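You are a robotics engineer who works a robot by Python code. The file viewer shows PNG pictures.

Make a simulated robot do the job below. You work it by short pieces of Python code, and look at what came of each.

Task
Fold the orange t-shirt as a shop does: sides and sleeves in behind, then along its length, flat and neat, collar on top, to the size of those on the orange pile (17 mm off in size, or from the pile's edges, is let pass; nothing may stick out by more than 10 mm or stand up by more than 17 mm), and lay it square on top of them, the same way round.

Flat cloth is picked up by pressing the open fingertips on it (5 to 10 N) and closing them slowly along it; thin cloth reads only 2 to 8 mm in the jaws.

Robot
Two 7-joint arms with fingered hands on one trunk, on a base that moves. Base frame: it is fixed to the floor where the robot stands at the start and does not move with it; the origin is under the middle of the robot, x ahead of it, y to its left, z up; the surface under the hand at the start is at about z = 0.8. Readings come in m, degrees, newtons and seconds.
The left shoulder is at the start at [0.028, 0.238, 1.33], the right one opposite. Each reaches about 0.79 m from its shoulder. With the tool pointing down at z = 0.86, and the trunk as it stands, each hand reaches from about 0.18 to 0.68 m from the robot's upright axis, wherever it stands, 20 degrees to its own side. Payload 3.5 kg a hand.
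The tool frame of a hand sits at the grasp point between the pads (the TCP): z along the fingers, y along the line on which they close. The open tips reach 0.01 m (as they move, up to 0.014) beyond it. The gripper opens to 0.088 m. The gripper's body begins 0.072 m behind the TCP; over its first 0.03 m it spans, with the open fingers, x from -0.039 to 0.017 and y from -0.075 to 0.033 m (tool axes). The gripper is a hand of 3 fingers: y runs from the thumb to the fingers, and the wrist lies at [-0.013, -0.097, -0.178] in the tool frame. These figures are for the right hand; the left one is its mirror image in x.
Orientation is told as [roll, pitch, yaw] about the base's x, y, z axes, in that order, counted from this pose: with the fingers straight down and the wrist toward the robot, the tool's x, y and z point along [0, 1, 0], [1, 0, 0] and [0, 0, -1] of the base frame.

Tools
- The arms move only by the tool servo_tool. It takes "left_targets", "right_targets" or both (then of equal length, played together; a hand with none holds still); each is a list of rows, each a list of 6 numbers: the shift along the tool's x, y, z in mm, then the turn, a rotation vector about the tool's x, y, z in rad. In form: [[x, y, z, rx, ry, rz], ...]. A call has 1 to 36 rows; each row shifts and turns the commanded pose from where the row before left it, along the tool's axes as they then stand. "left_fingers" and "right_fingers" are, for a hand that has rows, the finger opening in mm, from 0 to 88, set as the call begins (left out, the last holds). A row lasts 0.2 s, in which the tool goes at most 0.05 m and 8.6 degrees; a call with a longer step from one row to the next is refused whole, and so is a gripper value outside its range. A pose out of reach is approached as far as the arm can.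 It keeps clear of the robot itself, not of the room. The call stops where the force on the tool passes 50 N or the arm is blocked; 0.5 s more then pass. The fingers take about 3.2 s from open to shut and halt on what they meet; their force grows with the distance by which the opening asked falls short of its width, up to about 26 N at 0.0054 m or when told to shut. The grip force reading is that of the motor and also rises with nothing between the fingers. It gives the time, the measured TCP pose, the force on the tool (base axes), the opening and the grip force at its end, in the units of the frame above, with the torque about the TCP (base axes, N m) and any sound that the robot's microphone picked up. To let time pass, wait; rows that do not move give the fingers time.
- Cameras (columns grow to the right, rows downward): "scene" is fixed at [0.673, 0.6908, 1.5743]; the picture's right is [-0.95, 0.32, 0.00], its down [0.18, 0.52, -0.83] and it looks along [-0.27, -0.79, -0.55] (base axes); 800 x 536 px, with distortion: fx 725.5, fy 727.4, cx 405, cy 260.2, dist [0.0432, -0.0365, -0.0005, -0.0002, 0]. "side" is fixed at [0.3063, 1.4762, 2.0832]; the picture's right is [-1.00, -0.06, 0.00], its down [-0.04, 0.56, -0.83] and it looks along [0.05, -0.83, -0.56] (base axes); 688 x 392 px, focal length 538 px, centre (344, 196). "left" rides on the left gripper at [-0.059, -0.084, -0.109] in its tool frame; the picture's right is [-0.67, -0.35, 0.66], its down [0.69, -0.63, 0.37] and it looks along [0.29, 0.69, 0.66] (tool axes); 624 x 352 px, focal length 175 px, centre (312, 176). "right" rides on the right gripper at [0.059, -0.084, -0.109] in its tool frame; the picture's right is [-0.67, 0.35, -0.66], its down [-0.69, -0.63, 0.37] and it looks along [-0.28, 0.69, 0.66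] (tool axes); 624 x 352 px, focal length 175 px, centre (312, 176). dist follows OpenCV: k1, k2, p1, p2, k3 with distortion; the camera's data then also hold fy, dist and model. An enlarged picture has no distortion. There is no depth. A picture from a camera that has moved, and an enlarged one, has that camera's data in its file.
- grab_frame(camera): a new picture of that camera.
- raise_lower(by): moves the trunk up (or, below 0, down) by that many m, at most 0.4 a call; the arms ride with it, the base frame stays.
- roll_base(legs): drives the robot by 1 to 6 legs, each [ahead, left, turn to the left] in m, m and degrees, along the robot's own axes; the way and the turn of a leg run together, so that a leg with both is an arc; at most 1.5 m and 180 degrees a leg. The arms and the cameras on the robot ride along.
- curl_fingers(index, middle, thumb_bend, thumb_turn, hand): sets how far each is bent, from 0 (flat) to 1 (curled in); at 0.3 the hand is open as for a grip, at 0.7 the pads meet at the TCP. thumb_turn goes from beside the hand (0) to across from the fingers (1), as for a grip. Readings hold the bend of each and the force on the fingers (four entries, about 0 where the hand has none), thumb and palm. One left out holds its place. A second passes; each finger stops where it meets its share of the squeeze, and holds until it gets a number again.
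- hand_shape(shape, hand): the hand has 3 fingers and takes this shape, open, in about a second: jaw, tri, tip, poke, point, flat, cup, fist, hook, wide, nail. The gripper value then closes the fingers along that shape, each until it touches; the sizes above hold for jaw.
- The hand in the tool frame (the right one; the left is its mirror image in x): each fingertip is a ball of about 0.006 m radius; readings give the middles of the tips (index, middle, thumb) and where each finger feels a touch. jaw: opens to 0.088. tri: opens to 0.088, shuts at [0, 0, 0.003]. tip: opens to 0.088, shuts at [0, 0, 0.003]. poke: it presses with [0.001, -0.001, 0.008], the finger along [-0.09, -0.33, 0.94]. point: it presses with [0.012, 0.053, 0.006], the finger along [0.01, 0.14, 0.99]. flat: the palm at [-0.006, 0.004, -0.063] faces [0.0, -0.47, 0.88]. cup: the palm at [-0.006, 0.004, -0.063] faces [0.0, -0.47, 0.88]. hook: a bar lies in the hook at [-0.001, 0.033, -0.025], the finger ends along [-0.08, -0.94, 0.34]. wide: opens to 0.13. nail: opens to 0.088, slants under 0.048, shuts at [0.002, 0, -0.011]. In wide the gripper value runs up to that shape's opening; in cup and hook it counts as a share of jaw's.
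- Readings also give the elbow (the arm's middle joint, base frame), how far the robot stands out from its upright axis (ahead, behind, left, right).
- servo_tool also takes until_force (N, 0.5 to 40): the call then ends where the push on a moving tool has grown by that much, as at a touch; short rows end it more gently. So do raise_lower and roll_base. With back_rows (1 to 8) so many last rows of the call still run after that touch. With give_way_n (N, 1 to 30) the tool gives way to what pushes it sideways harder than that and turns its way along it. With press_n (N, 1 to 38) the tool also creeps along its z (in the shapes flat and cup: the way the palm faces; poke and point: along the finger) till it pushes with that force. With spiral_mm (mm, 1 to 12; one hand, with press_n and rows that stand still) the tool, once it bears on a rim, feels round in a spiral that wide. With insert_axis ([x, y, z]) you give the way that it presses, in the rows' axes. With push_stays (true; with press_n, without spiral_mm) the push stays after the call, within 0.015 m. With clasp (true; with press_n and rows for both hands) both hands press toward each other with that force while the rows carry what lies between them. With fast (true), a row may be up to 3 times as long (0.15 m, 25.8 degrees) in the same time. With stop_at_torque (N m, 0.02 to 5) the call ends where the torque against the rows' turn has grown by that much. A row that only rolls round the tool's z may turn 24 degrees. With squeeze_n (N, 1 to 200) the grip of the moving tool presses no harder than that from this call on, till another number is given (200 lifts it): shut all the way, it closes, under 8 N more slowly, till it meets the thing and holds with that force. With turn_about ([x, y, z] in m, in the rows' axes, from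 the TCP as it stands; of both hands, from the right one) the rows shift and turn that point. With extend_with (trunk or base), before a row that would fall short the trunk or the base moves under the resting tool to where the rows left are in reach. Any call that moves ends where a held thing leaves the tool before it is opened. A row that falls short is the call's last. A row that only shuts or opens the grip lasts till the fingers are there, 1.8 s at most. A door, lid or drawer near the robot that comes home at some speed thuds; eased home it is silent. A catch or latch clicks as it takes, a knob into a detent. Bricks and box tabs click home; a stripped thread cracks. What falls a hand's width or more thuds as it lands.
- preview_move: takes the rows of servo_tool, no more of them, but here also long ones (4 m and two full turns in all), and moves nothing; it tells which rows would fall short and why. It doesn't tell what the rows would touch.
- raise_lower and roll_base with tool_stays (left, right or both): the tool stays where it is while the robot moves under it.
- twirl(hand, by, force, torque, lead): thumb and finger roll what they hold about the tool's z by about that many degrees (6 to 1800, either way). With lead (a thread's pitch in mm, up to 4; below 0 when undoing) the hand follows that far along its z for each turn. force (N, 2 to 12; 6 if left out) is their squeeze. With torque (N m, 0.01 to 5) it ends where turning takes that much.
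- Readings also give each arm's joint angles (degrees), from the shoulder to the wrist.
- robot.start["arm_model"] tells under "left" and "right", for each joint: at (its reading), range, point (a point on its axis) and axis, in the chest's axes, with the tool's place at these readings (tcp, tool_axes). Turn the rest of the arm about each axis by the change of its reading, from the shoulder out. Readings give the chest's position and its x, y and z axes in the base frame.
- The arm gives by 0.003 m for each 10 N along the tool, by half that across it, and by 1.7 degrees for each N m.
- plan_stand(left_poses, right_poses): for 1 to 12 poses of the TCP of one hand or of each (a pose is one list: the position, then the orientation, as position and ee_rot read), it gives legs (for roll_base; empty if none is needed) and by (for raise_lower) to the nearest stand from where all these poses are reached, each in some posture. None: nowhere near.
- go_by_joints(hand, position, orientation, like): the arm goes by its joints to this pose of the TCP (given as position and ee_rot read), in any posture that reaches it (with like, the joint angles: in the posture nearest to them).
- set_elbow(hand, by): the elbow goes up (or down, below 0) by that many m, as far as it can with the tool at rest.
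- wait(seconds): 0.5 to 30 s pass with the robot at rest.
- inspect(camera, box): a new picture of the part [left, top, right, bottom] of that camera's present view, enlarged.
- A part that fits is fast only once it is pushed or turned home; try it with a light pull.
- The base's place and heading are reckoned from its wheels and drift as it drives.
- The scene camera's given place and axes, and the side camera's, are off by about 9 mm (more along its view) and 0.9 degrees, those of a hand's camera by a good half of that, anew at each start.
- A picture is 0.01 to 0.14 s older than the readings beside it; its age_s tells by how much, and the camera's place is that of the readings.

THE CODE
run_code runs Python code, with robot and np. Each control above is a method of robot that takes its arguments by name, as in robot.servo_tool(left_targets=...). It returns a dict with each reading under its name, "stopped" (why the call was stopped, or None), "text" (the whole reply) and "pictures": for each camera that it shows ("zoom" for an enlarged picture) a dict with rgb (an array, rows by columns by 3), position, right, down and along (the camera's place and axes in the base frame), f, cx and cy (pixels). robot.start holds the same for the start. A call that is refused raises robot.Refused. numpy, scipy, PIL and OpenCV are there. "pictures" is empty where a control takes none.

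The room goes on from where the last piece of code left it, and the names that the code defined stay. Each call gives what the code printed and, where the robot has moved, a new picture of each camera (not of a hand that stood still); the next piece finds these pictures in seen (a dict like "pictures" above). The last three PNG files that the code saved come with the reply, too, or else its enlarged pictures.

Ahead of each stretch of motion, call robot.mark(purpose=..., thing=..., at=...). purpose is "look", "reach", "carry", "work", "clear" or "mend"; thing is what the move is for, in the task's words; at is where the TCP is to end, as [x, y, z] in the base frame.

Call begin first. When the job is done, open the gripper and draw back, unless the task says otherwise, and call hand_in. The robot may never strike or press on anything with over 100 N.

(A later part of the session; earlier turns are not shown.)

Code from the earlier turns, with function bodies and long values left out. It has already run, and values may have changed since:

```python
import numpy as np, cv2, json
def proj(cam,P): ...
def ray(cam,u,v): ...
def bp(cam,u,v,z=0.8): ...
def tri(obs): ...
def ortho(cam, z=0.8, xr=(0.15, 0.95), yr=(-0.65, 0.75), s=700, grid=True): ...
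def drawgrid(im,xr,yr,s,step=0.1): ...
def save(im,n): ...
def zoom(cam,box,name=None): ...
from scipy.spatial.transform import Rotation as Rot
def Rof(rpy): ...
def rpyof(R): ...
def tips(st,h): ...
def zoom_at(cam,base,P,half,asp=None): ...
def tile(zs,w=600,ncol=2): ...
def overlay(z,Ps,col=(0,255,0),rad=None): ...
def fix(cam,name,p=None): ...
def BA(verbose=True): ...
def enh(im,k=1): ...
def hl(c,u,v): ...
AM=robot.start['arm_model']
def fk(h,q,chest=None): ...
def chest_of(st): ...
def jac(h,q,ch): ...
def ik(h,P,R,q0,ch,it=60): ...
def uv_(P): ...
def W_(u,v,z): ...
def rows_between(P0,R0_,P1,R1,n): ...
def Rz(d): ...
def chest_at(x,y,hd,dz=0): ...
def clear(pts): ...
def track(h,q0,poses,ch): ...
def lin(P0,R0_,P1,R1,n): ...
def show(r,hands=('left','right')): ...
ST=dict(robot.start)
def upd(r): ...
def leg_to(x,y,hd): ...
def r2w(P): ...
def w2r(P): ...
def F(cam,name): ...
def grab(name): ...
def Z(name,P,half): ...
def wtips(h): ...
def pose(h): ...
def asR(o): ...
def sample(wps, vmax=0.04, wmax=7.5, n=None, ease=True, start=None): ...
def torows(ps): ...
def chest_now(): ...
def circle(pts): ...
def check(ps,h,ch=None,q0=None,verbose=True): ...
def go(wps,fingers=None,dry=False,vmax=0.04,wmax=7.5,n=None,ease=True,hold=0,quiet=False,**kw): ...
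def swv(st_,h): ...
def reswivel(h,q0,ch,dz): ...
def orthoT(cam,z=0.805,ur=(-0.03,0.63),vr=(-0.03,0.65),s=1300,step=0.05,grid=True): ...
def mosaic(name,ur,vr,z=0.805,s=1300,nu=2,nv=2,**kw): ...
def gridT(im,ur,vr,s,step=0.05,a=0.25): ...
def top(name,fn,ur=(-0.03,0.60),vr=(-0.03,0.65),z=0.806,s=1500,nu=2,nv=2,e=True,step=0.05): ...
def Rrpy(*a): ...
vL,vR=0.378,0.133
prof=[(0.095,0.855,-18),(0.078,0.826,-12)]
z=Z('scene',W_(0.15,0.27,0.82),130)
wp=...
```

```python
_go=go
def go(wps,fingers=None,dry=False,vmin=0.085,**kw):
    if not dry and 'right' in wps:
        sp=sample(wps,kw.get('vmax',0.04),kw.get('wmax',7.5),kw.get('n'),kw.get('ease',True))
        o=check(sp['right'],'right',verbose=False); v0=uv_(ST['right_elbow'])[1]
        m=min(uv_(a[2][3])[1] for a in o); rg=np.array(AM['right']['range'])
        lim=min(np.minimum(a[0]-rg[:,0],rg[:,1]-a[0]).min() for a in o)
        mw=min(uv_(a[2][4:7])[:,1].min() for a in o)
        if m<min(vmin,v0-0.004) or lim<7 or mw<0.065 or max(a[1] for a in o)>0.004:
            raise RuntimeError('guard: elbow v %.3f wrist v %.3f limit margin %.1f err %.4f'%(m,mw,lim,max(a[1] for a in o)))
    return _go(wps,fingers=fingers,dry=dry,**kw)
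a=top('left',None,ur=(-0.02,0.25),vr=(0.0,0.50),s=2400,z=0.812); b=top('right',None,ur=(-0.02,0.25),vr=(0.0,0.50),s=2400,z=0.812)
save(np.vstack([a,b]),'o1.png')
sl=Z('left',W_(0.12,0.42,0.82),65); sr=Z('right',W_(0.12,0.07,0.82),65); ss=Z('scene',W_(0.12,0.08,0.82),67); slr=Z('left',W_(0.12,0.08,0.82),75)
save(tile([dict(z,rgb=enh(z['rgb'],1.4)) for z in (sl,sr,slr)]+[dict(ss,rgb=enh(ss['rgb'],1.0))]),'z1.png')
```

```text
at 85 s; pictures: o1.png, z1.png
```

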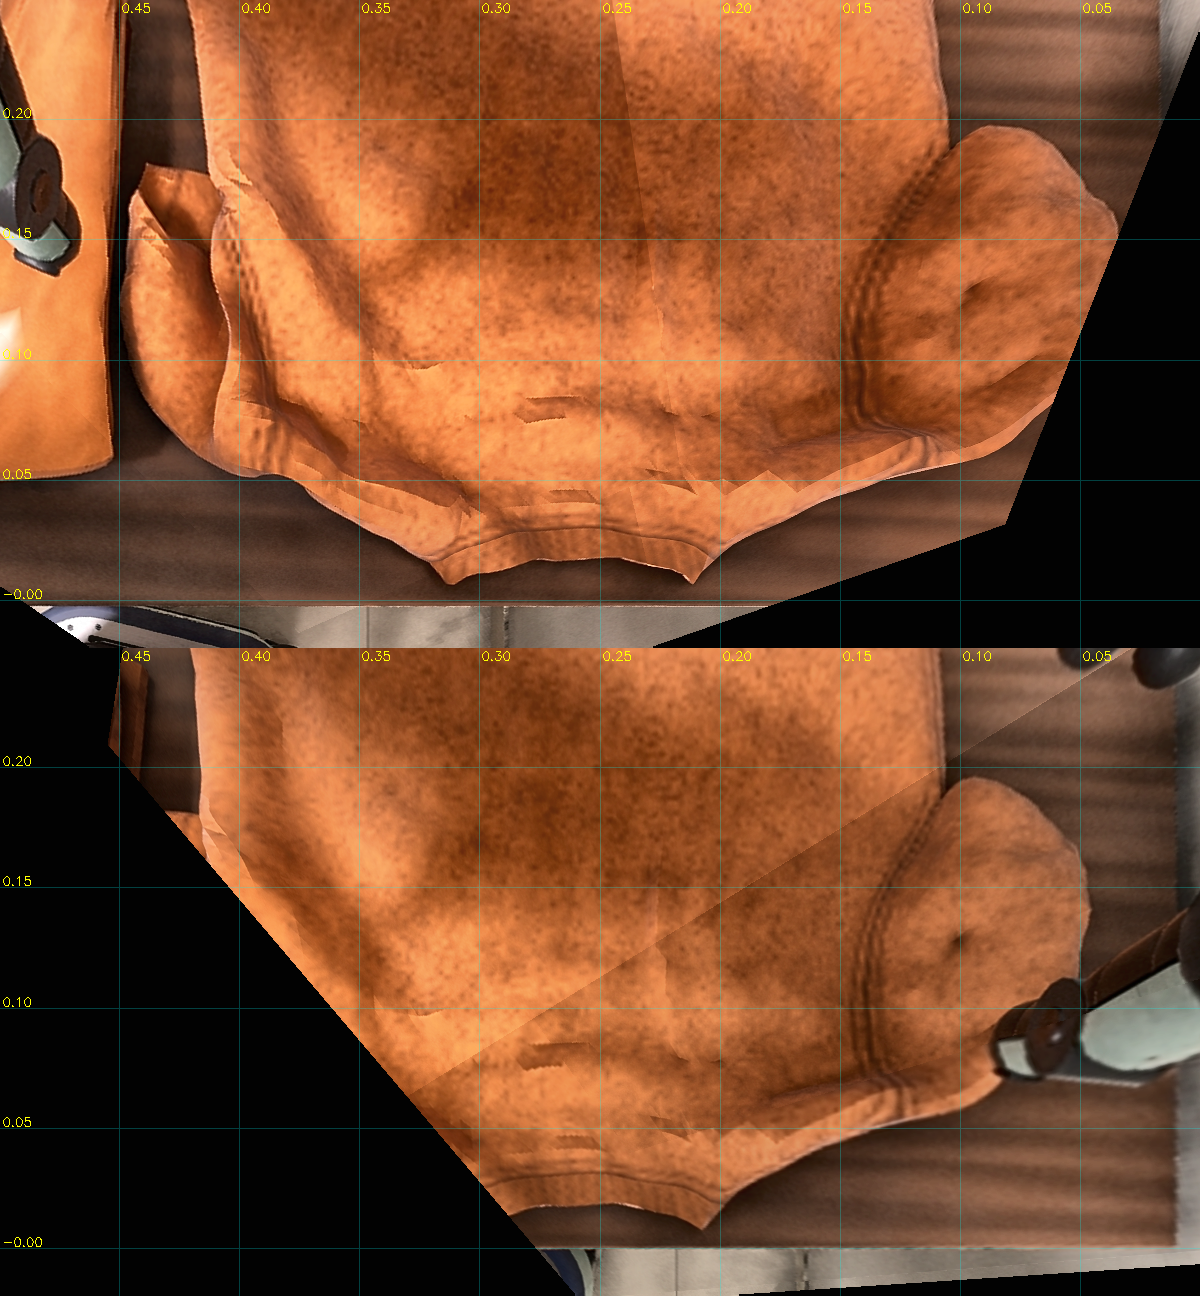

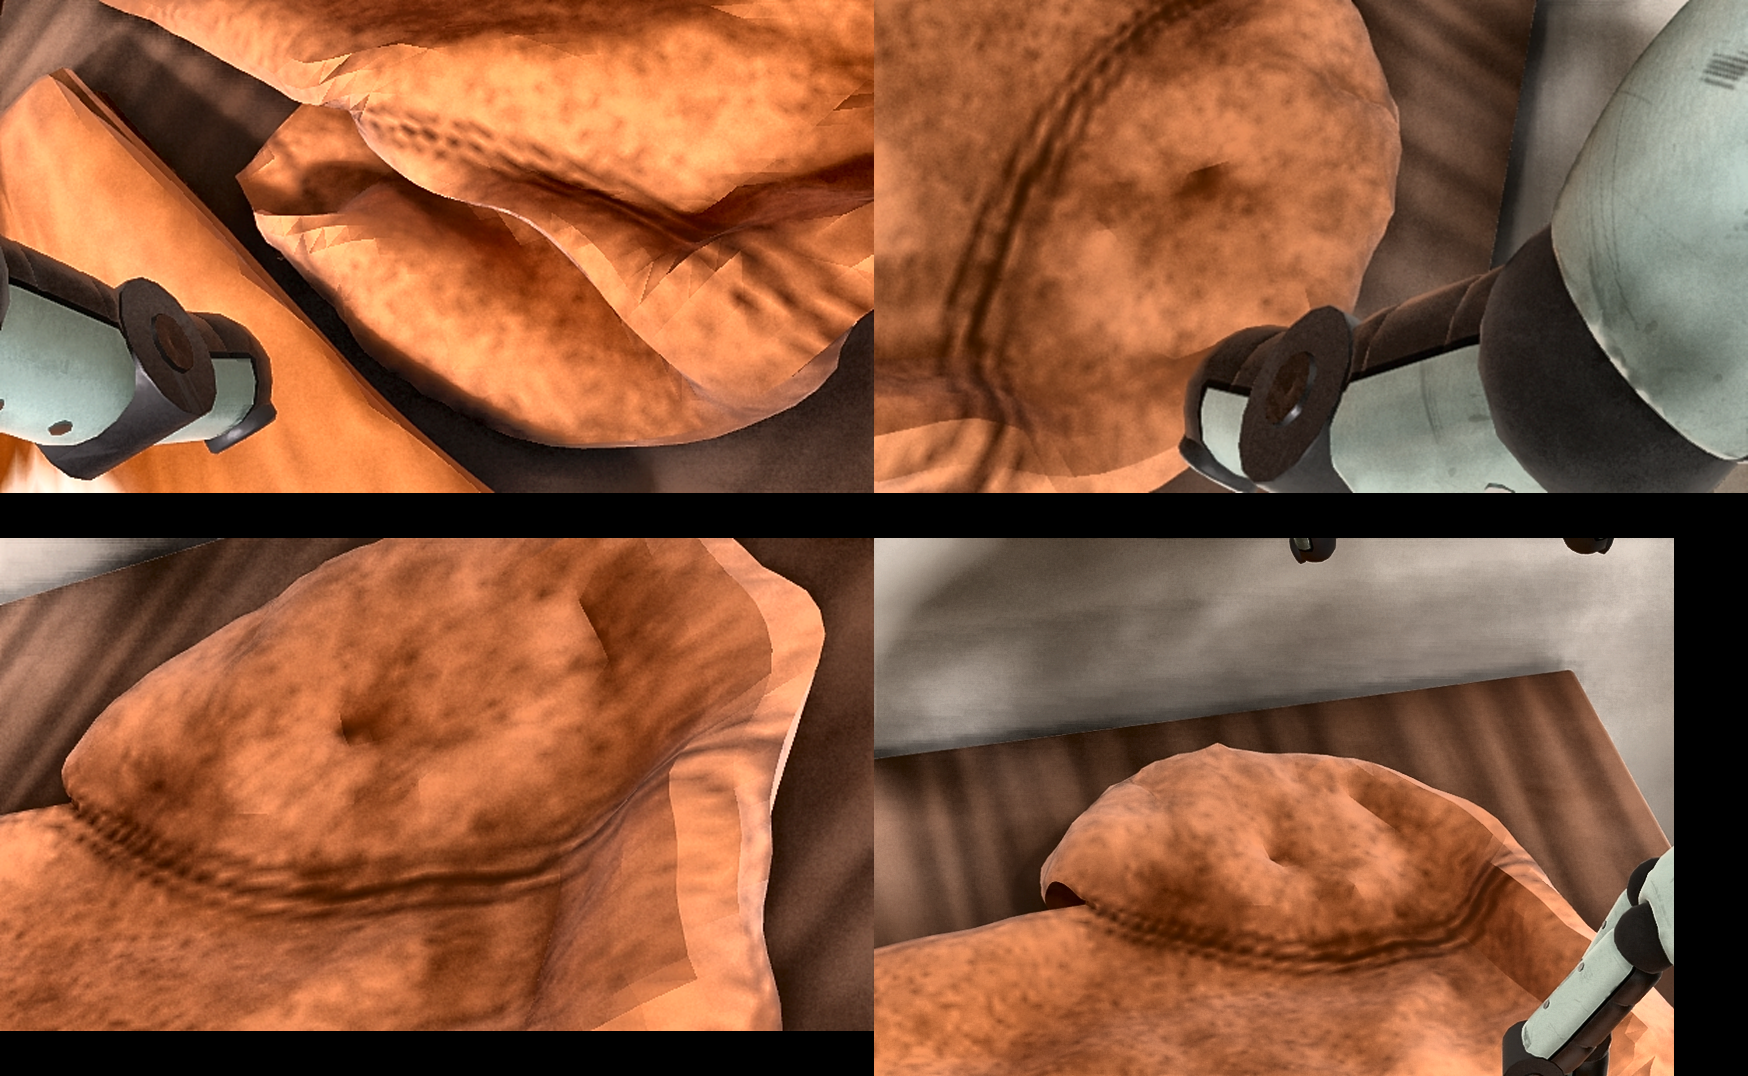

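```python
print(ST['clock'],ST['robot x, y, heading'],ST['right_joint angles'])
# dimple and peak of the right sleeve
print('dimple',[ (uv_(p),p[2].round(3),e) for p,e in [tri([(sr,(1205-874)/1.4,180/1.4),(slr,352/1.4,(728-538)/1.4),(ss,1277-874,857-538)])]])
print('peak',[ (uv_(p),p[2].round(3),e) for p,e in [tri([(sr,(1401-874)/1.4,148/1.4),(ss,1217-874,745-538)]),tri([(sr,(1395-874)/1.4,208/1.4),(ss,1217-874,745-538)])]])
print('armpit',[ (uv_(p),p[2].round(3),e) for p,e in [tri([(slr,72/1.4,(803-538)/1.4),(ss,1085-874,903-538)])]])
def chest_move(x,y,hd):
    cp,cR=chest_now(); x0,y0,h0=ST['robot x, y, heading']; R=Rz(hd-h0)
    return R@(cp-[x0,y0,0])+[x,y,0],R@cR
for stand in [(0.005,0.21,-6)]:
    ch=chest_move(*stand)
    for dz in (0,-0.04,-0.07):
        q=reswivel('right',ST['right_joint angles'],ch,dz); tcp,Rt,pts,_=fk('right',q,ch)
        for yaw in (-60,-75):
            A=W_(0.14,0.068,0.89); B=W_(0.14,0.068,0.812); C=W_(0.15,0.17,0.92); D=W_(0.15,0.30,0.835); E=W_(0.42,0.12,0.87); G=W_(0.42,0.12,0.81); Hh=W_(0.42,0.23,0.83)
            ps=lin(tcp,Rt,A,Rof([0,0,yaw]),8)+lin(A,Rof([0,0,yaw]),B,Rof([0,0,yaw]),2)+lin(B,Rof([0,0,yaw]),C,Rof([0,0,yaw]),4)+lin(C,Rof([0,0,yaw]),D,Rof([0,0,yaw]),4)+lin(D,Rof([0,0,yaw]),E,Rof([0,0,yaw]),8)+lin(E,Rof([0,0,yaw]),G,Rof([0,0,yaw]),2)+lin(G,Rof([0,0,yaw]),Hh,Rof([0,0,yaw]),3)
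            o=track('right',q,ps,ch); print('dz',dz,'yaw',yaw,'q0',q.round())
            for k in (7,9,13,17,27,30): print('   ',o[k][0].round(),round(o[k][1],4),'el v %.3f z %.3f'%(uv_(o[k][2][3])[1],o[k][2][3][2]),round(circle(o[k][2])[4]))
```

```text
85.1 [0.0016, 0.2193, -18.2] [12.8, 54.7, 5.5, 133.1, 82.6, -111.7, 70.2]
dimple [(array([0.125, 0.103]), np.float64(0.819), array([0.001, 0.001, 0.   ]))]
peak [(array([0.138, 0.074]), np.float64(0.845), array([0.003, 0.003])), (array([0.133, 0.059]), np.float64(0.832), array([0., 0.]))]
armpit [(array([0.184, 0.109]), np.float64(0.816), array([0.001, 0.001]))]
dz 0 yaw -60 q0 [  13.   55.    6.  133.   83. -112.   70.]
    [   1.   49.   12.  122.   61. -121.  104.] 0.0 el v 0.084 z 0.973 52
    [  -3.   45.    4.  114.   45. -103.   98.] 0.0 el v 0.100 z 0.957 55
    [  16.   18.   11.  132.   60. -162.  112.] 0.0001 el v 0.222 z 0.890 16
    [  12.   15.  -19.  126.   40. -151.  128.] 0.0 el v 0.251 z 0.877 17
    [ 59.  33. -27.  36.  36. -76.  87.] 0.0001 el v 0.208 z 1.041 51
    [ 58.  25. -26.  50.  35. -96. 103.] 0.0 el v 0.242 z 1.022 44
dz 0 yaw -75 q0 [  13.   55.    6.  133.   83. -112.   70.]
    [   5.   50.    7.  120.   68. -138.  128.] 0.0 el v 0.085 z 0.974 52
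    [   2.   48.   -2.  112.   51. -117.  121.] 0.0 el v 0.093 z 0.963 57
    [  22.    4.   16.  129.   37. -162.  107.] 0.0 el v 0.293 z 0.885 0
    [  12.   -1.  -11.  121.   22. -151.  125.] 0.0 el v 0.329 z 0.870 0
    [ 70.  25. -22.  11.  25. -72.  97.] 0.0015 el v 0.262 z 1.081 -136
    [ 78.  14. -20.   4.  21. -81. 107.] 0.0105 el v 0.330 z 1.105 -143
dz -0.04 yaw -60 q0 [  14.   44.   10.  133.   84. -123.   69.]
    [   4.   38.   18.  122.   56. -126.   95.] 0.0 el v 0.125 z 0.933 39
    [  -2.   37.   10.  114.   41. -105.   90.] 0.0 el v 0.131 z 0.928 44
    [  16.   15.   13.  132.   55. -160.  106.] 0.0 el v 0.235 z 0.887 13
    [  11.   12.  -17.  126.   35. -148.  123.] 0.0 el v 0.263 z 0.874 14
    [ 58.  32. -24.  36.  33. -76.  86.] 0.0001 el v 0.211 z 1.039 48
    [ 57.  24. -23.  50.  33. -96. 101.] 0.0 el v 0.246 z 1.018 41
dz -0.04 yaw -75 q0 [  14.   44.   10.  133.   84. -123.   69.]
    [   8.   36.   15.  120.   59. -143.  117.] 0.0 el v 0.134 z 0.928 36
    [   2.   40.    4.  112.   45. -119.  114.] 0.0 el v 0.123 z 0.935 46
    [  22.    4.   16.  129.   37. -162.  107.] 0.0 el v 0.293 z 0.885 0
    [  12.   -1.  -11.  121.   22. -151.  125.] 0.0 el v 0.329 z 0.870 0
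    [ 70.  25. -22.  11.  24. -72.  97.] 0.0015 el v 0.262 z 1.081 -136
    [ 78.  14. -20.   4.  21. -81. 107.] 0.0105 el v 0.330 z 1.105 -143
dz -0.07 yaw -60 q0 [  17.   34.   14.  133.   85. -134.   67.]
    [   7.   28.   23.  122.   50. -129.   85.] 0.0 el v 0.166 z 0.906 27
    [  -0.   29.   15.  114.   37. -106.   82.] 0.0 el v 0.163 z 0.907 35
    [  18.    9.   16.  132.   45. -154.   94.] 0.0 el v 0.265 z 0.882 6
    [   9.    6.  -14.  125.   25. -142.  111.] 0.0 el v 0.293 z 0.869 7
    [ 58.  30. -16.  36.  27. -77.  84.] 0.0001 el v 0.218 z 1.033 40
    [ 56.  21. -15.  50.  26. -96.  98.] 0.0 el v 0.258 z 1.010 32
dz -0.07 yaw -75 q0 [  17.   34.   14.  133.   85. -134.   67.]
    [  11.   26.   21.  120.   48. -142.  104.] 0.0 el v 0.179 z 0.903 23
    [   3.   31.   11.  112.   38. -119.  104.] 0.0 el v 0.158 z 0.910 35
    [  22.    4.   16.  129.   38. -162.  107.] 0.0 el v 0.292 z 0.885 1
    [  12.   -1.  -11.  121.   22. -152.  126.] 0.0 el v 0.328 z 0.870 0
    [ 70.  25. -22.  11.  25. -72.  97.] 0.0015 el v 0.262 z 1.081 -135
    [ 78.  14. -20.   4.  21. -81. 107.] 0.0105 el v 0.330 z 1.105 -143
at 85 s; pictures: none, as the robot has not moved
```

```python
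def simseq(h,seq,ch,q,start=None,show_=True):
    tcp,Rt,_,_=fk(h,q,ch); cur=(tcp,Rt); rg=np.array(AM[h]['range']); out=[]
    for P,o_ in seq:
        R=asR(o_); n=max(2,int(np.ceil(max(np.linalg.norm(P-cur[0])/0.03,np.degrees(Rot.from_matrix(cur[1].T@R).magnitude())/7))))
        o=track(h,q,lin(cur[0],cur[1],P,R,n),ch); q=o[-1][0]; cur=(P,R)
        lim=min(np.minimum(a[0]-rg[:,0],rg[:,1]-a[0]).min() for a in o)
        if show_: print('  ',h[0],uv_(P),round(P[2],3),np.round(rpyof(R)),'q',q.round(),'err %.4f lim %.0f el(u,v,z) %s %.2f minv %.3f sw %.0f'%(max(a[1] for a in o),lim,uv_(o[-1][2][3]),o[-1][2][3][2],min(uv_(a[2][3])[1] for a in o),circle(o[-1][2])[4]))
        out.append(o)
    return q
ch=chest_move(0.005,0.21,-6)
for dz in (-0.045,):
  for yaw in (-62,):
    q=reswivel('right',ST['right_joint angles'],ch,dz)
    seq=[(W_(0.135,0.065,0.89),[0,0,yaw]),(W_(0.135,0.065,0.812),[0,0,yaw]),(W_(0.14,0.11,0.89),[0,-12,yaw]),(W_(0.145,0.19,0.92),[0,-25,yaw]),(W_(0.15,0.30,0.84),[0,-28,yaw]),(W_(0.17,0.31,0.90),[0,-28,yaw]),(W_(0.42,0.12,0.87),[0,0,-70]),(W_(0.42,0.12,0.81),[0,0,-70]),(W_(0.42,0.17,0.86),[0,-10,-70]),(W_(0.42,0.23,0.83),[0,-15,-65])]
    simseq('right',seq,ch,q)
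```

```text
r [0.135 0.065] 0.89 [  0.   0. -62.] q [   4.   36.   19.  123.   55. -128.   95.] err 0.0000 lim 11 el(u,v,z) [-0.179  0.133] 0.93 minv 0.112 sw 36
   r [0.135 0.065] 0.812 [  0.   0. -62.] q [  -2.   36.   11.  115.   41. -107.   91.] err 0.0000 lim 24 el(u,v,z) [-0.208  0.135] 0.93 minv 0.133 sw 43
   r [0.14 0.11] 0.89 [  0. -12. -62.] q [   2.   31.    7.  131.   34. -124.   99.] err 0.0000 lim 13 el(u,v,z) [-0.19   0.159] 0.91 minv 0.140 sw 35
   r [0.145 0.19 ] 0.92 [  0. -25. -62.] q [   6.   24.  -12.  137.   13. -135.  107.] err 0.0000 lim 7 el(u,v,z) [-0.167  0.199] 0.89 minv 0.172 sw 27
   r [0.15 0.3 ] 0.84 [  0. -28. -62.] q [   7.   14.  -35.  120.   -6. -135.  123.] err 0.0000 lim 9 el(u,v,z) [-0.165  0.258] 0.87 minv 0.209 sw 15
   r [0.17 0.31] 0.9 [  0. -28. -62.] q [  14.    9.  -31.  124.   -4. -142.  116.] err 0.0000 lim 20 el(u,v,z) [-0.128  0.286] 0.87 minv 0.267 sw 13
   r [0.42 0.12] 0.87 [  0.   0. -70.] q [ 61.  28.  -8.  41.  25. -94.  94.] err 0.0001 lim 23 el(u,v,z) [0.081 0.224] 1.05 minv 0.220 sw 31
   r [0.42 0.12] 0.81 [  0.   0. -70.] q [ 64.  26. -13.  24.  20. -77.  92.] err 0.0001 lim 22 el(u,v,z) [0.091 0.242] 1.05 minv 0.230 sw 35
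   r [0.42 0.17] 0.86 [  0. -10. -70.] q [  56.   23.  -13.   50.   16. -100.  105.] err 0.0001 lim 35 el(u,v,z) [0.07  0.247] 1.01 minv 0.238 sw 32
   r [0.42 0.23] 0.83 [  0. -15. -65.] q [ 54.  17. -20.  52.  10. -97. 110.] err 0.0000 lim 40 el(u,v,z) [0.061 0.274] 0.99 minv 0.256 sw 33
at 85 s; pictures: none, as the robot has not moved
```

```python
ch=chest_now()
for dz in (-0.06,):
  for yaw in (-62,-75):
    q=reswivel('right',ST['right_joint angles'],ch,dz); print(q.round())
    seq=[(W_(0.135,0.065,0.89),[0,0,yaw]),(W_(0.135,0.065,0.812),[0,0,yaw]),(W_(0.14,0.11,0.885),[0,-12,yaw]),(W_(0.145,0.19,0.91),[0,-22,yaw]),(W_(0.15,0.30,0.84),[0,-25,yaw]),(W_(0.17,0.31,0.90),[0,-25,yaw])]
    simseq('right',seq,ch,q)
print()
for yaw in (-5,-30,30):
    seq=[(W_(0.125,0.428,0.88),[0,0,yaw]),(W_(0.125,0.428,0.815),[0,0,yaw]),(W_(0.135,0.39,0.89),[0,0,yaw]),(W_(0.145,0.32,0.91),[0,0,yaw]),(W_(0.15,0.23,0.84),[0,0,yaw])]
    simseq('left',seq,ch,ST['left_joint angles']); print()
```

```text
[  16.   38.   13.  133.   85. -130.   68.]
   r [0.135 0.065] 0.89 [  0.   0. -62.] q [  21.   29.    7.  112.   47. -126.   88.] err 0.0000 lim 13 el(u,v,z) [-0.175  0.159] 0.92 minv 0.131 sw 28
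   r [0.135 0.065] 0.812 [  0.   0. -62.] q [  15.   31.   -1.  104.   37. -106.   86.] err 0.0000 lim 34 el(u,v,z) [-0.206  0.156] 0.92 minv 0.156 sw 35
   r [0.14 0.11] 0.885 [  0. -12. -62.] q [  16.   27.   -5.  120.   28. -120.   93.] err 0.0000 lim 24 el(u,v,z) [-0.194  0.179] 0.91 minv 0.163 sw 29
   r [0.145 0.19 ] 0.91 [  0. -22. -62.] q [  18.   19.  -19.  125.   12. -128.  100.] err 0.0000 lim 19 el(u,v,z) [-0.178  0.222] 0.89 minv 0.193 sw 23
   r [0.15 0.3 ] 0.84 [  0. -25. -62.] q [  17.    9.  -39.  112.   -5. -127.  115.] err 0.0000 lim 20 el(u,v,z) [-0.179  0.28 ] 0.88 minv 0.232 sw 15
   r [0.17 0.31] 0.9 [  0. -25. -62.] q [  23.    3.  -34.  114.   -3. -134.  109.] err 0.0000 lim 26 el(u,v,z) [-0.143  0.305] 0.88 minv 0.288 sw 12
[  16.   38.   13.  133.   85. -130.   68.]
   r [0.135 0.065] 0.89 [  0.   0. -75.] q [  24.   27.    5.  110.   46. -137.  104.] err 0.0000 lim 12 el(u,v,z) [-0.156  0.17 ] 0.92 minv 0.129 sw 25
   r [0.135 0.065] 0.812 [  0.   0. -75.] q [  18.   31.   -4.  102.   37. -117.  104.] err 0.0000 lim 34 el(u,v,z) [-0.189  0.157] 0.92 minv 0.157 sw 35
   r [0.14 0.11] 0.885 [ -0. -12. -75.] q [  21.   24.   -8.  115.   30. -134.  110.] err 0.0000 lim 29 el(u,v,z) [-0.169  0.188] 0.91 minv 0.166 sw 28
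   r [0.145 0.19 ] 0.91 [  0. -22. -75.] q [  23.   15.  -21.  119.   15. -145.  118.] err 0.0000 lim 19 el(u,v,z) [-0.149  0.239] 0.89 minv 0.204 sw 21
   r [0.15 0.3 ] 0.84 [  0. -25. -75.] q [  21.    4.  -37.  104.    2. -144.  133.] err 0.0000 lim 19 el(u,v,z) [-0.153  0.304] 0.88 minv 0.251 sw 13
   r [0.17 0.31] 0.9 [  0. -25. -75.] q [  27.   -2.  -33.  106.    3. -151.  127.] err 0.0000 lim 13 el(u,v,z) [-0.119  0.328] 0.89 minv 0.312 sw 10

   l [0.125 0.428] 0.88 [ 0.  0. -5.] q [  79.   16.  -83.  109.   88. -134.  168.] err 0.0000 lim 4 el(u,v,z) [0.157 0.696] 1.09 minv 0.696 sw -82
   l [0.125 0.428] 0.815 [ 0.  0. -5.] q [  71.   14.  -87.  102.   73. -125.  161.] err 0.0000 lim 6 el(u,v,z) [0.139 0.701] 1.04 minv 0.698 sw -78
   l [0.135 0.39 ] 0.89 [ 0.  0. -5.] q [  80.   11.  -79.  100.   86. -132.  162.] err 0.0000 lim 10 el(u,v,z) [0.146 0.668] 1.09 minv 0.668 sw -79
   l [0.145 0.32 ] 0.91 [ 0.  0. -5.] q [  84.   -1.  -74.   81.   83. -127.  151.] err 0.0000 lim 13 el(u,v,z) [0.119 0.611] 1.10 minv 0.611 sw -77
   l [0.15 0.23] 0.84 [ 0.  0. -5.] q [ 89. -21. -84.  39.  72. -93. 130.] err 0.0146 lim 2 el(u,v,z) [0.04  0.529] 1.12 minv 0.529 sw -104

   l [0.125 0.428] 0.88 [  0.   0. -30.] q [  68.   22.  -75.  116.   66. -117.  128.] err 0.0000 lim 25 el(u,v,z) [0.151 0.746] 1.05 minv 0.716 sw -72
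   l [0.125 0.428] 0.815 [  0.   0. -30.] q [  63.   21.  -82.  109.   54. -106.  124.] err 0.0000 lim 30 el(u,v,z) [0.136 0.751] 1.02 minv 0.749 sw -72
   l [0.135 0.39 ] 0.89 [  0.   0. -30.] q [  71.   17.  -73.  107.   67. -115.  125.] err 0.0000 lim 35 el(u,v,z) [0.148 0.713] 1.05 minv 0.713 sw -71
   l [0.145 0.32 ] 0.91 [  0.   0. -30.] q [  77.    6.  -70.   90.   67. -111.  118.] err 0.0000 lim 29 el(u,v,z) [0.133 0.651] 1.07 minv 0.651 sw -71
   l [0.15 0.23] 0.84 [  0.   0. -30.] q [ 80. -15. -75.  51.  55. -85. 103.] err 0.0001 lim 8 el(u,v,z) [0.064 0.565] 1.07 minv 0.565 sw -73

   l [0.125 0.428] 0.88 [ 0.  0. 30.] q [ 139.  -11. -130.   93.  134.  -63.  170.] err 0.0002 lim 2 el(u,v,z) [0.016 0.528] 1.30 minv 0.528 sw -169
   l [0.125 0.428] 0.815 [ 0.  0. 30.] q [ 133.  -20. -138.   85.  133.  -57.  170.] err 0.0001 lim 2 el(u,v,z) [0.008 0.507] 1.25 minv 0.507 sw -174
   l [0.135 0.39 ] 0.89 [ 0.  0. 30.] q [ 139.  -14. -131.   82.  141.  -68.  163.] err 0.0000 lim 4 el(u,v,z) [0.009 0.52 ] 1.29 minv 0.511 sw -170
   l [0.145 0.32 ] 0.91 [ 0.  0. 30.] q [ 132.  -20. -129.   57.  151.  -84.  157.] err 0.0001 lim 3 el(u,v,z) [0.005 0.506] 1.25 minv 0.506 sw -166
   l [0.15 0.23] 0.84 [ 0.  0. 30.] q [  99.  -21.  -99.   38.  104. -100.  163.] err 0.0549 lim 2 el(u,v,z) [0.04  0.531] 1.11 minv 0.511 sw -94
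at 85 s; pictures: none, as the robot has not moved
```

```python
robot.mark(purpose='reach',thing='orange t-shirt, right-hand sleeve',at=list(W_(0.135,0.066,0.815)))
r=upd(robot.set_elbow(hand='right',by=-0.06)); show(r,['right'])
oS=[0,0,-72]
r=go({'right':[(W_(0.135,0.066,0.87),oS)]},fingers={'right':40},vmax=0.03)
land=W_(0.135,0.066,0.812)+np.array(ST['right_fingertips'])@Rof(oS).T; print(uv_(land))
zs_=[Z('scene',W_(0.13,0.07,0.83),67),Z('right',W_(0.13,0.07,0.82),110),Z('left',W_(0.12,0.08,0.82),75)]
save(tile([dict(z,rgb=overlay(dict(z,rgb=enh(z['rgb'])),land)) for z in zs_]),'z1.png')
```

```text
t 86.0 stopped None base [0.0017, 0.2193, -18.2] chest [0.0097, 0.2175, 1.1706]
right [0.2923, -0.2226, 0.9596] [0.1, -0.1, -18.1] F [-1.1, -0.7, -0.4] w 0.0603 g 0.2 ff [0.0, 0.0, 0.0, 0.0, 0.0, 0.0] q [15.4, 38.3, 12.7, 133.4, 84.8, -129.5, 67.4] el [-0.013, -0.223, 0.941] el_v 0.123
   stops so far : 1
t 88.4 stopped None base [0.0017, 0.2193, -18.2] chest [0.0095, 0.2174, 1.1713]
right [0.3297, -0.3099, 0.8705] [0.1, -0.3, -72.0] F [-0.2, -0.6, -0.8] w 0.0398 g 0.1 ff [0.1, 0.0, 0.0, 0.1, 0.0, 0.0] q [21.1, 26.0, 4.9, 109.9, 41.4, -129.0, 97.5] el [0.036, -0.175, 0.914] el_v 0.175
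   right joints allow a turn about the tool's z of : [110.0, -320.0]
   stops so far : 1
[[0.15  0.043]
 [0.137 0.039]
 [0.125 0.09 ]]
at 88 s; pictures: scene, right, side, z1.png
```

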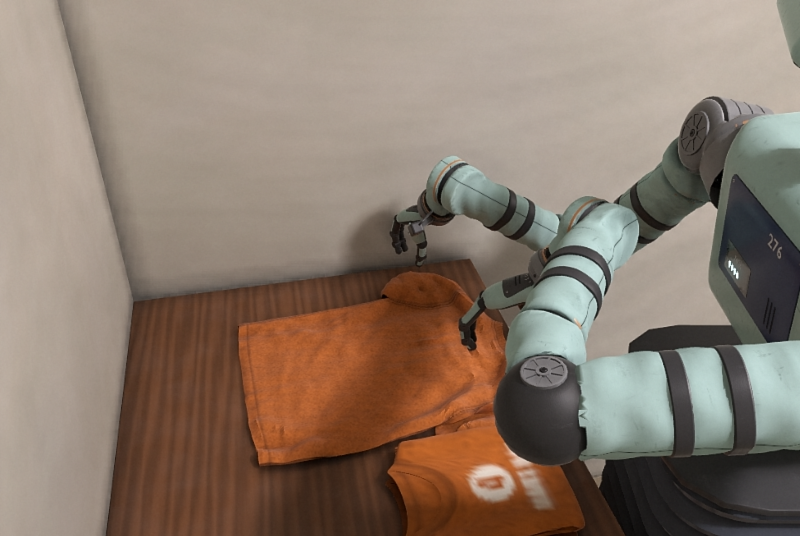

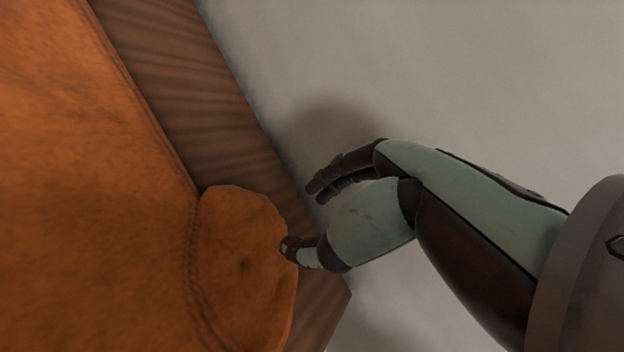

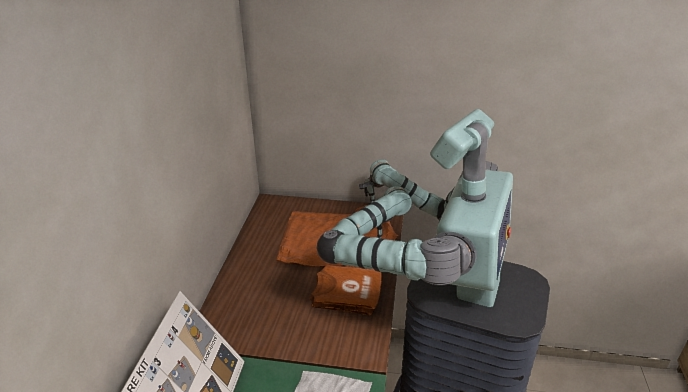

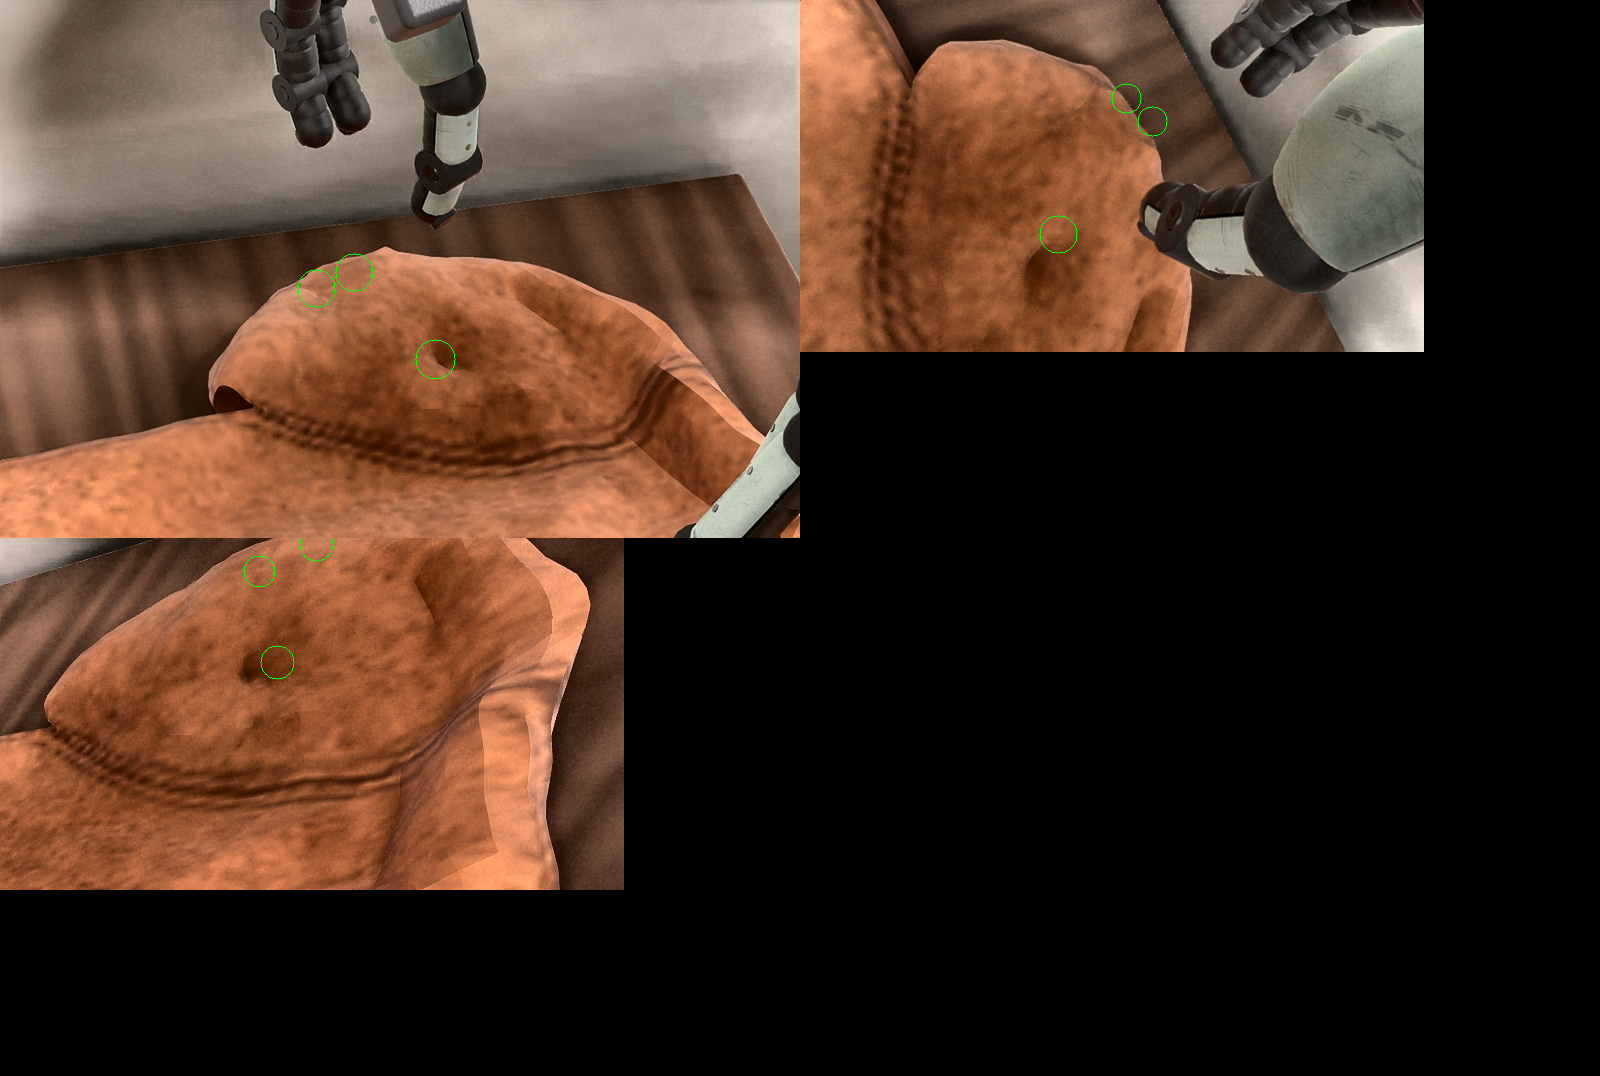

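```python
r=go({'right':[(W_(0.137,0.061,0.815),oS)]},fingers={'right':36},vmax=0.015)
z1=Z('scene',W_(0.13,0.07,0.83),67)
robot.mark(purpose='work',thing='orange t-shirt, fold the right-hand side and sleeve in',at=list(W_(0.15,0.29,0.84)))
r=upd(robot.servo_tool(right_targets=[[0]*6]*2,right_fingers=0)); show(r,['right'])
zs_=[z1,Z('scene',W_(0.13,0.07,0.83),67),Z('right',W_(0.13,0.07,0.82),110),Z('left',W_(0.12,0.08,0.82),75)]
save(tile([dict(z,rgb=enh(z['rgb'])) for z in zs_]),'z1.png')
```

```text
t 90.1 stopped None base [0.0017, 0.2193, -18.2] chest [0.0096, 0.2173, 1.171]
right [0.3318, -0.3153, 0.8152] [-0.4, 0.0, -71.9] F [-1.0, -0.4, 0.0] w 0.0359 g 0.0 ff [0.1, 0.1, 0.1, 0.0, 0.1, 0.0] q [18.0, 29.5, -1.2, 102.9, 36.1, -115.1, 97.1] el [0.016, -0.185, 0.916] el_v 0.163
   right joints allow a turn about the tool's z of : [100.0, -310.0]
   stops so far : 1
t 92.4 stopped None base [0.0017, 0.2193, -18.2] chest [0.0096, 0.2174, 1.171]
right [0.3318, -0.3153, 0.8155] [-0.3, 0.0, -71.9] F [-1.2, -0.2, 0.3] w 0.0 g 26.1 ff [0.0, 0.0, 0.0, 0.0, 0.0, 0.0] q [18.1, 29.5, -1.2, 102.9, 36.1, -115.1, 97.1] el [0.016, -0.185, 0.916] el_v 0.163
   left_mean force : [-0.14, -0.54, -0.43]
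   right_mean force : [-1.06, -0.42, 0.12]
   right joints allow a turn about the tool's z of : [100.0, -310.0]
   stops so far : 1
at 92 s; pictures: scene, right, side, z1.png
```

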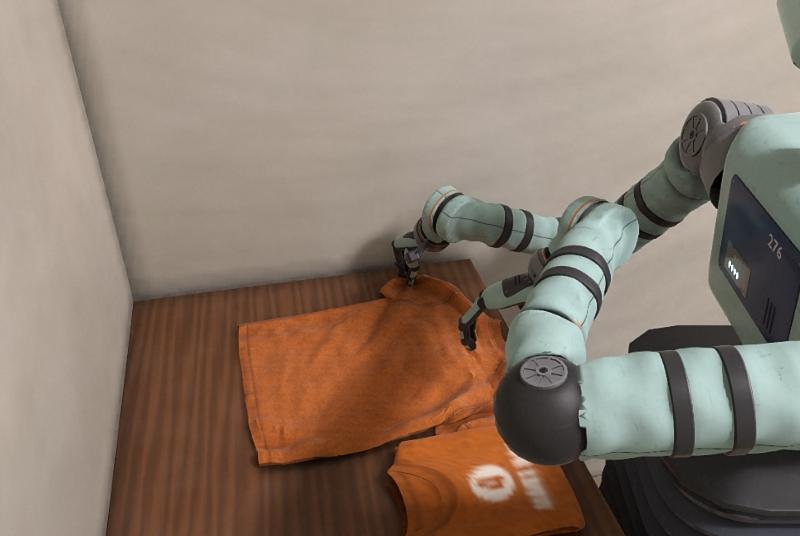

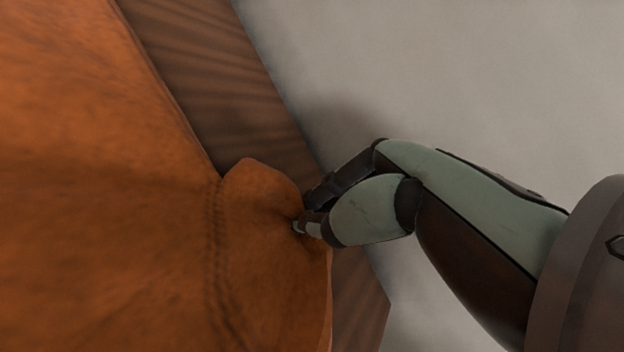

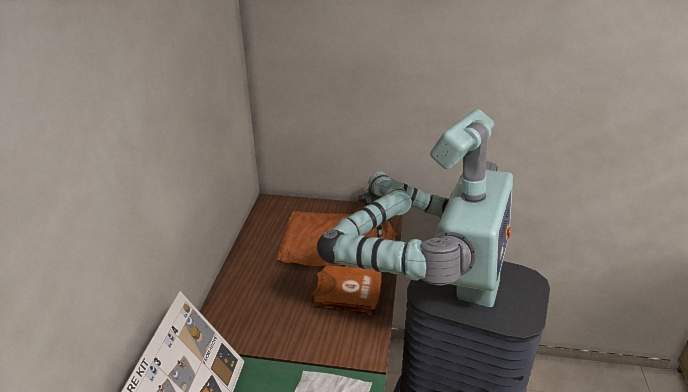

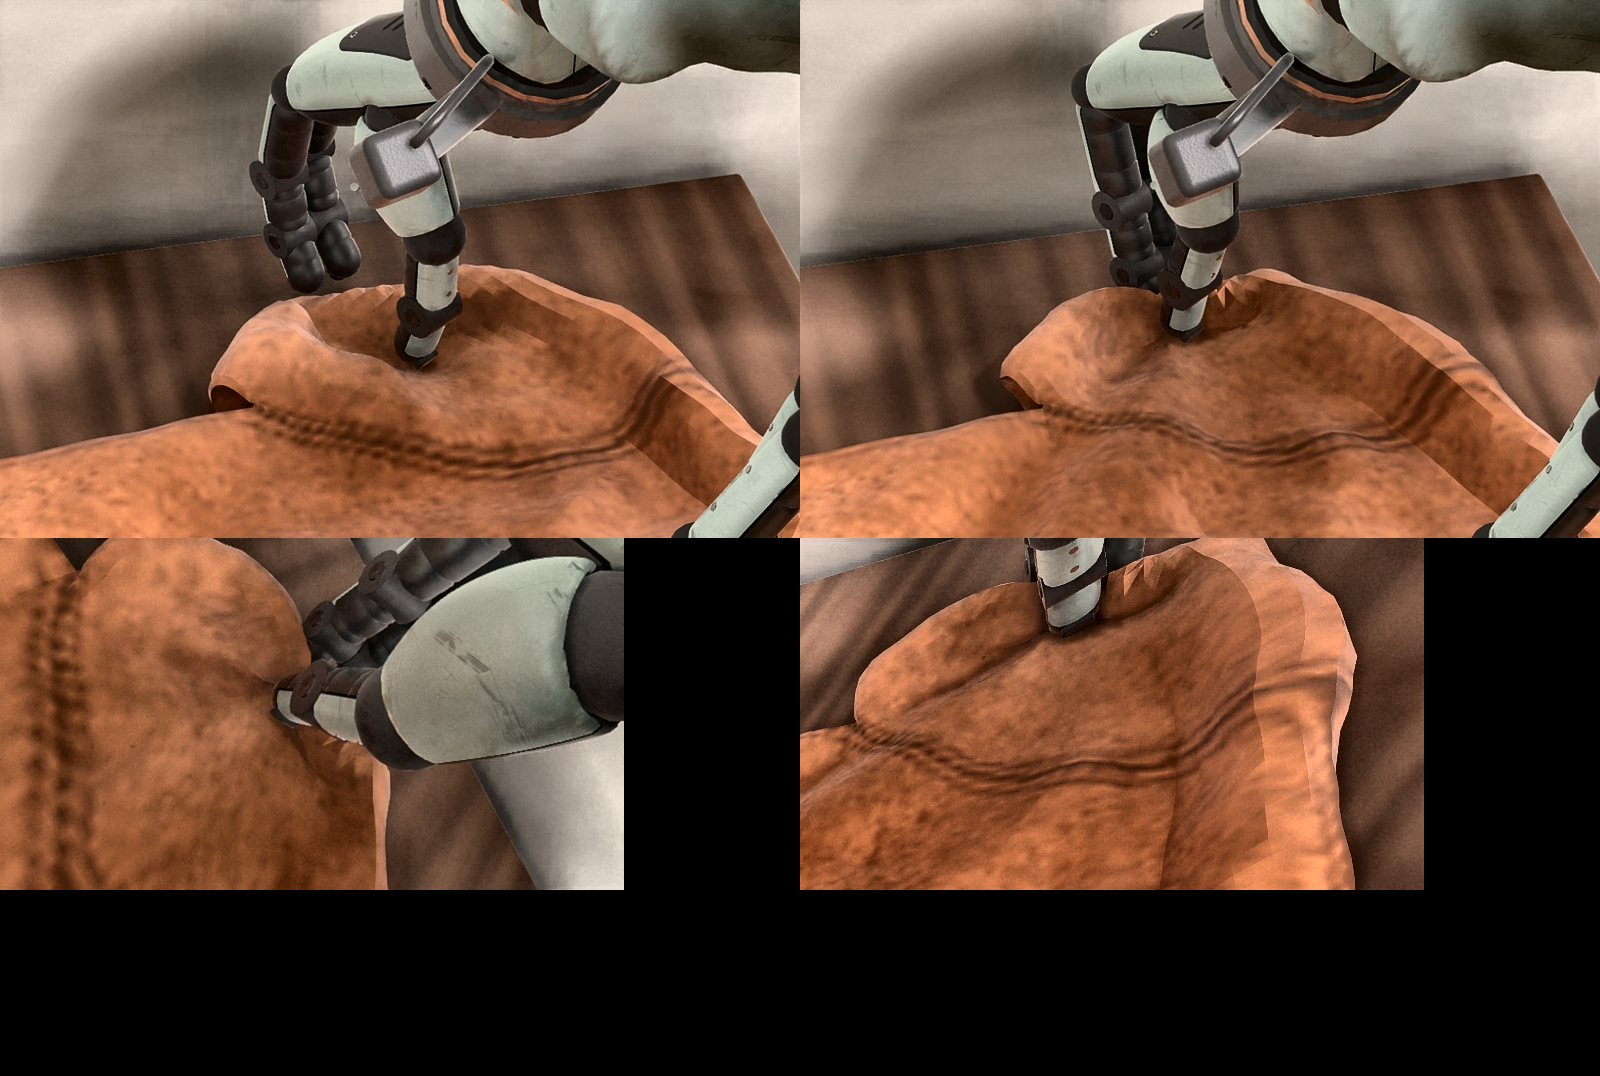

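```python
wp={'right':[(W_(0.14,0.095,0.87),[0,-8,-72]),(W_(0.143,0.18,0.895),[0,-18,-72])],
    'left':[(W_(0.14,0.52,0.98),[0,-5,-35]),(W_(0.20,0.62,0.98),[0,-15,-55])]}
sp=go(wp,dry=True,vmax=0.022)
r=go(wp,vmax=0.022)
z=Z('scene',W_(0.2,0.2,0.83),130); save(enh(z['rgb'],1.5),'z1.png')
```

```text
right rows 13 maxerr 0.0002 end q [  20.   16.  -17.  120.   16. -137.  110.] elbow [ 0.048 -0.115  0.889] min elbow v 0.163 worst-case v 0.040 swivel end 20
left rows 13 maxerr 0.0003 end q [  22.   -0.    9.  139.   81. -136.   33.] elbow [0.223 0.392 0.884] min elbow v 0.709 worst-case v 0.459 swivel end 2
['every row is in reach', 'left fingertips at the last pose, as now bent (base frame): [[0.459, 0.204, 0.986], [0.47, 0.212, 0.986], [0.423, 0.265, 0.967]]', 'right fingertips at the last pose, as now bent (base frame): [[0.354, -0.198, 0.893], [0.339, -0.199, 0.891], [0.346, -0.191, 0.889]]']
t 96.3 stopped None base [0.0017, 0.2193, -18.2] chest [0.0097, 0.2194, 1.1711]
right [0.3478, -0.1974, 0.8945] [0.1, -17.9, -72.1] F [0.5, 0.7, -0.5] w 0.0 g 26.4 ff [0.1, 0.1, 0.1, 0.0, 0.1, 0.0] q [19.8, 15.0, -16.3, 120.5, 15.4, -137.1, 109.5] el [0.047, -0.112, 0.888] el_v 0.239
left [0.4429, 0.236, 0.9799] [-0.1, -14.8, -54.8] F [-0.5, -1.6, 2.0] w 0.0606 g 0.1 ff [0.0, 0.1, 0.0, 0.0, 0.0, 0.0] q [34.0, 67.6, -29.7, 140.4, 65.8, -69.6, 57.0] el [0.331, 0.637, 1.073] el_v 1.009
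   left joints allow a turn about the tool's z of : [290.0, -20.0]
   right joints allow a turn about the tool's z of : [50.0, -360.0]
   stops so far : 1
at 96 s; pictures: scene, right, left, side, z1.png
```

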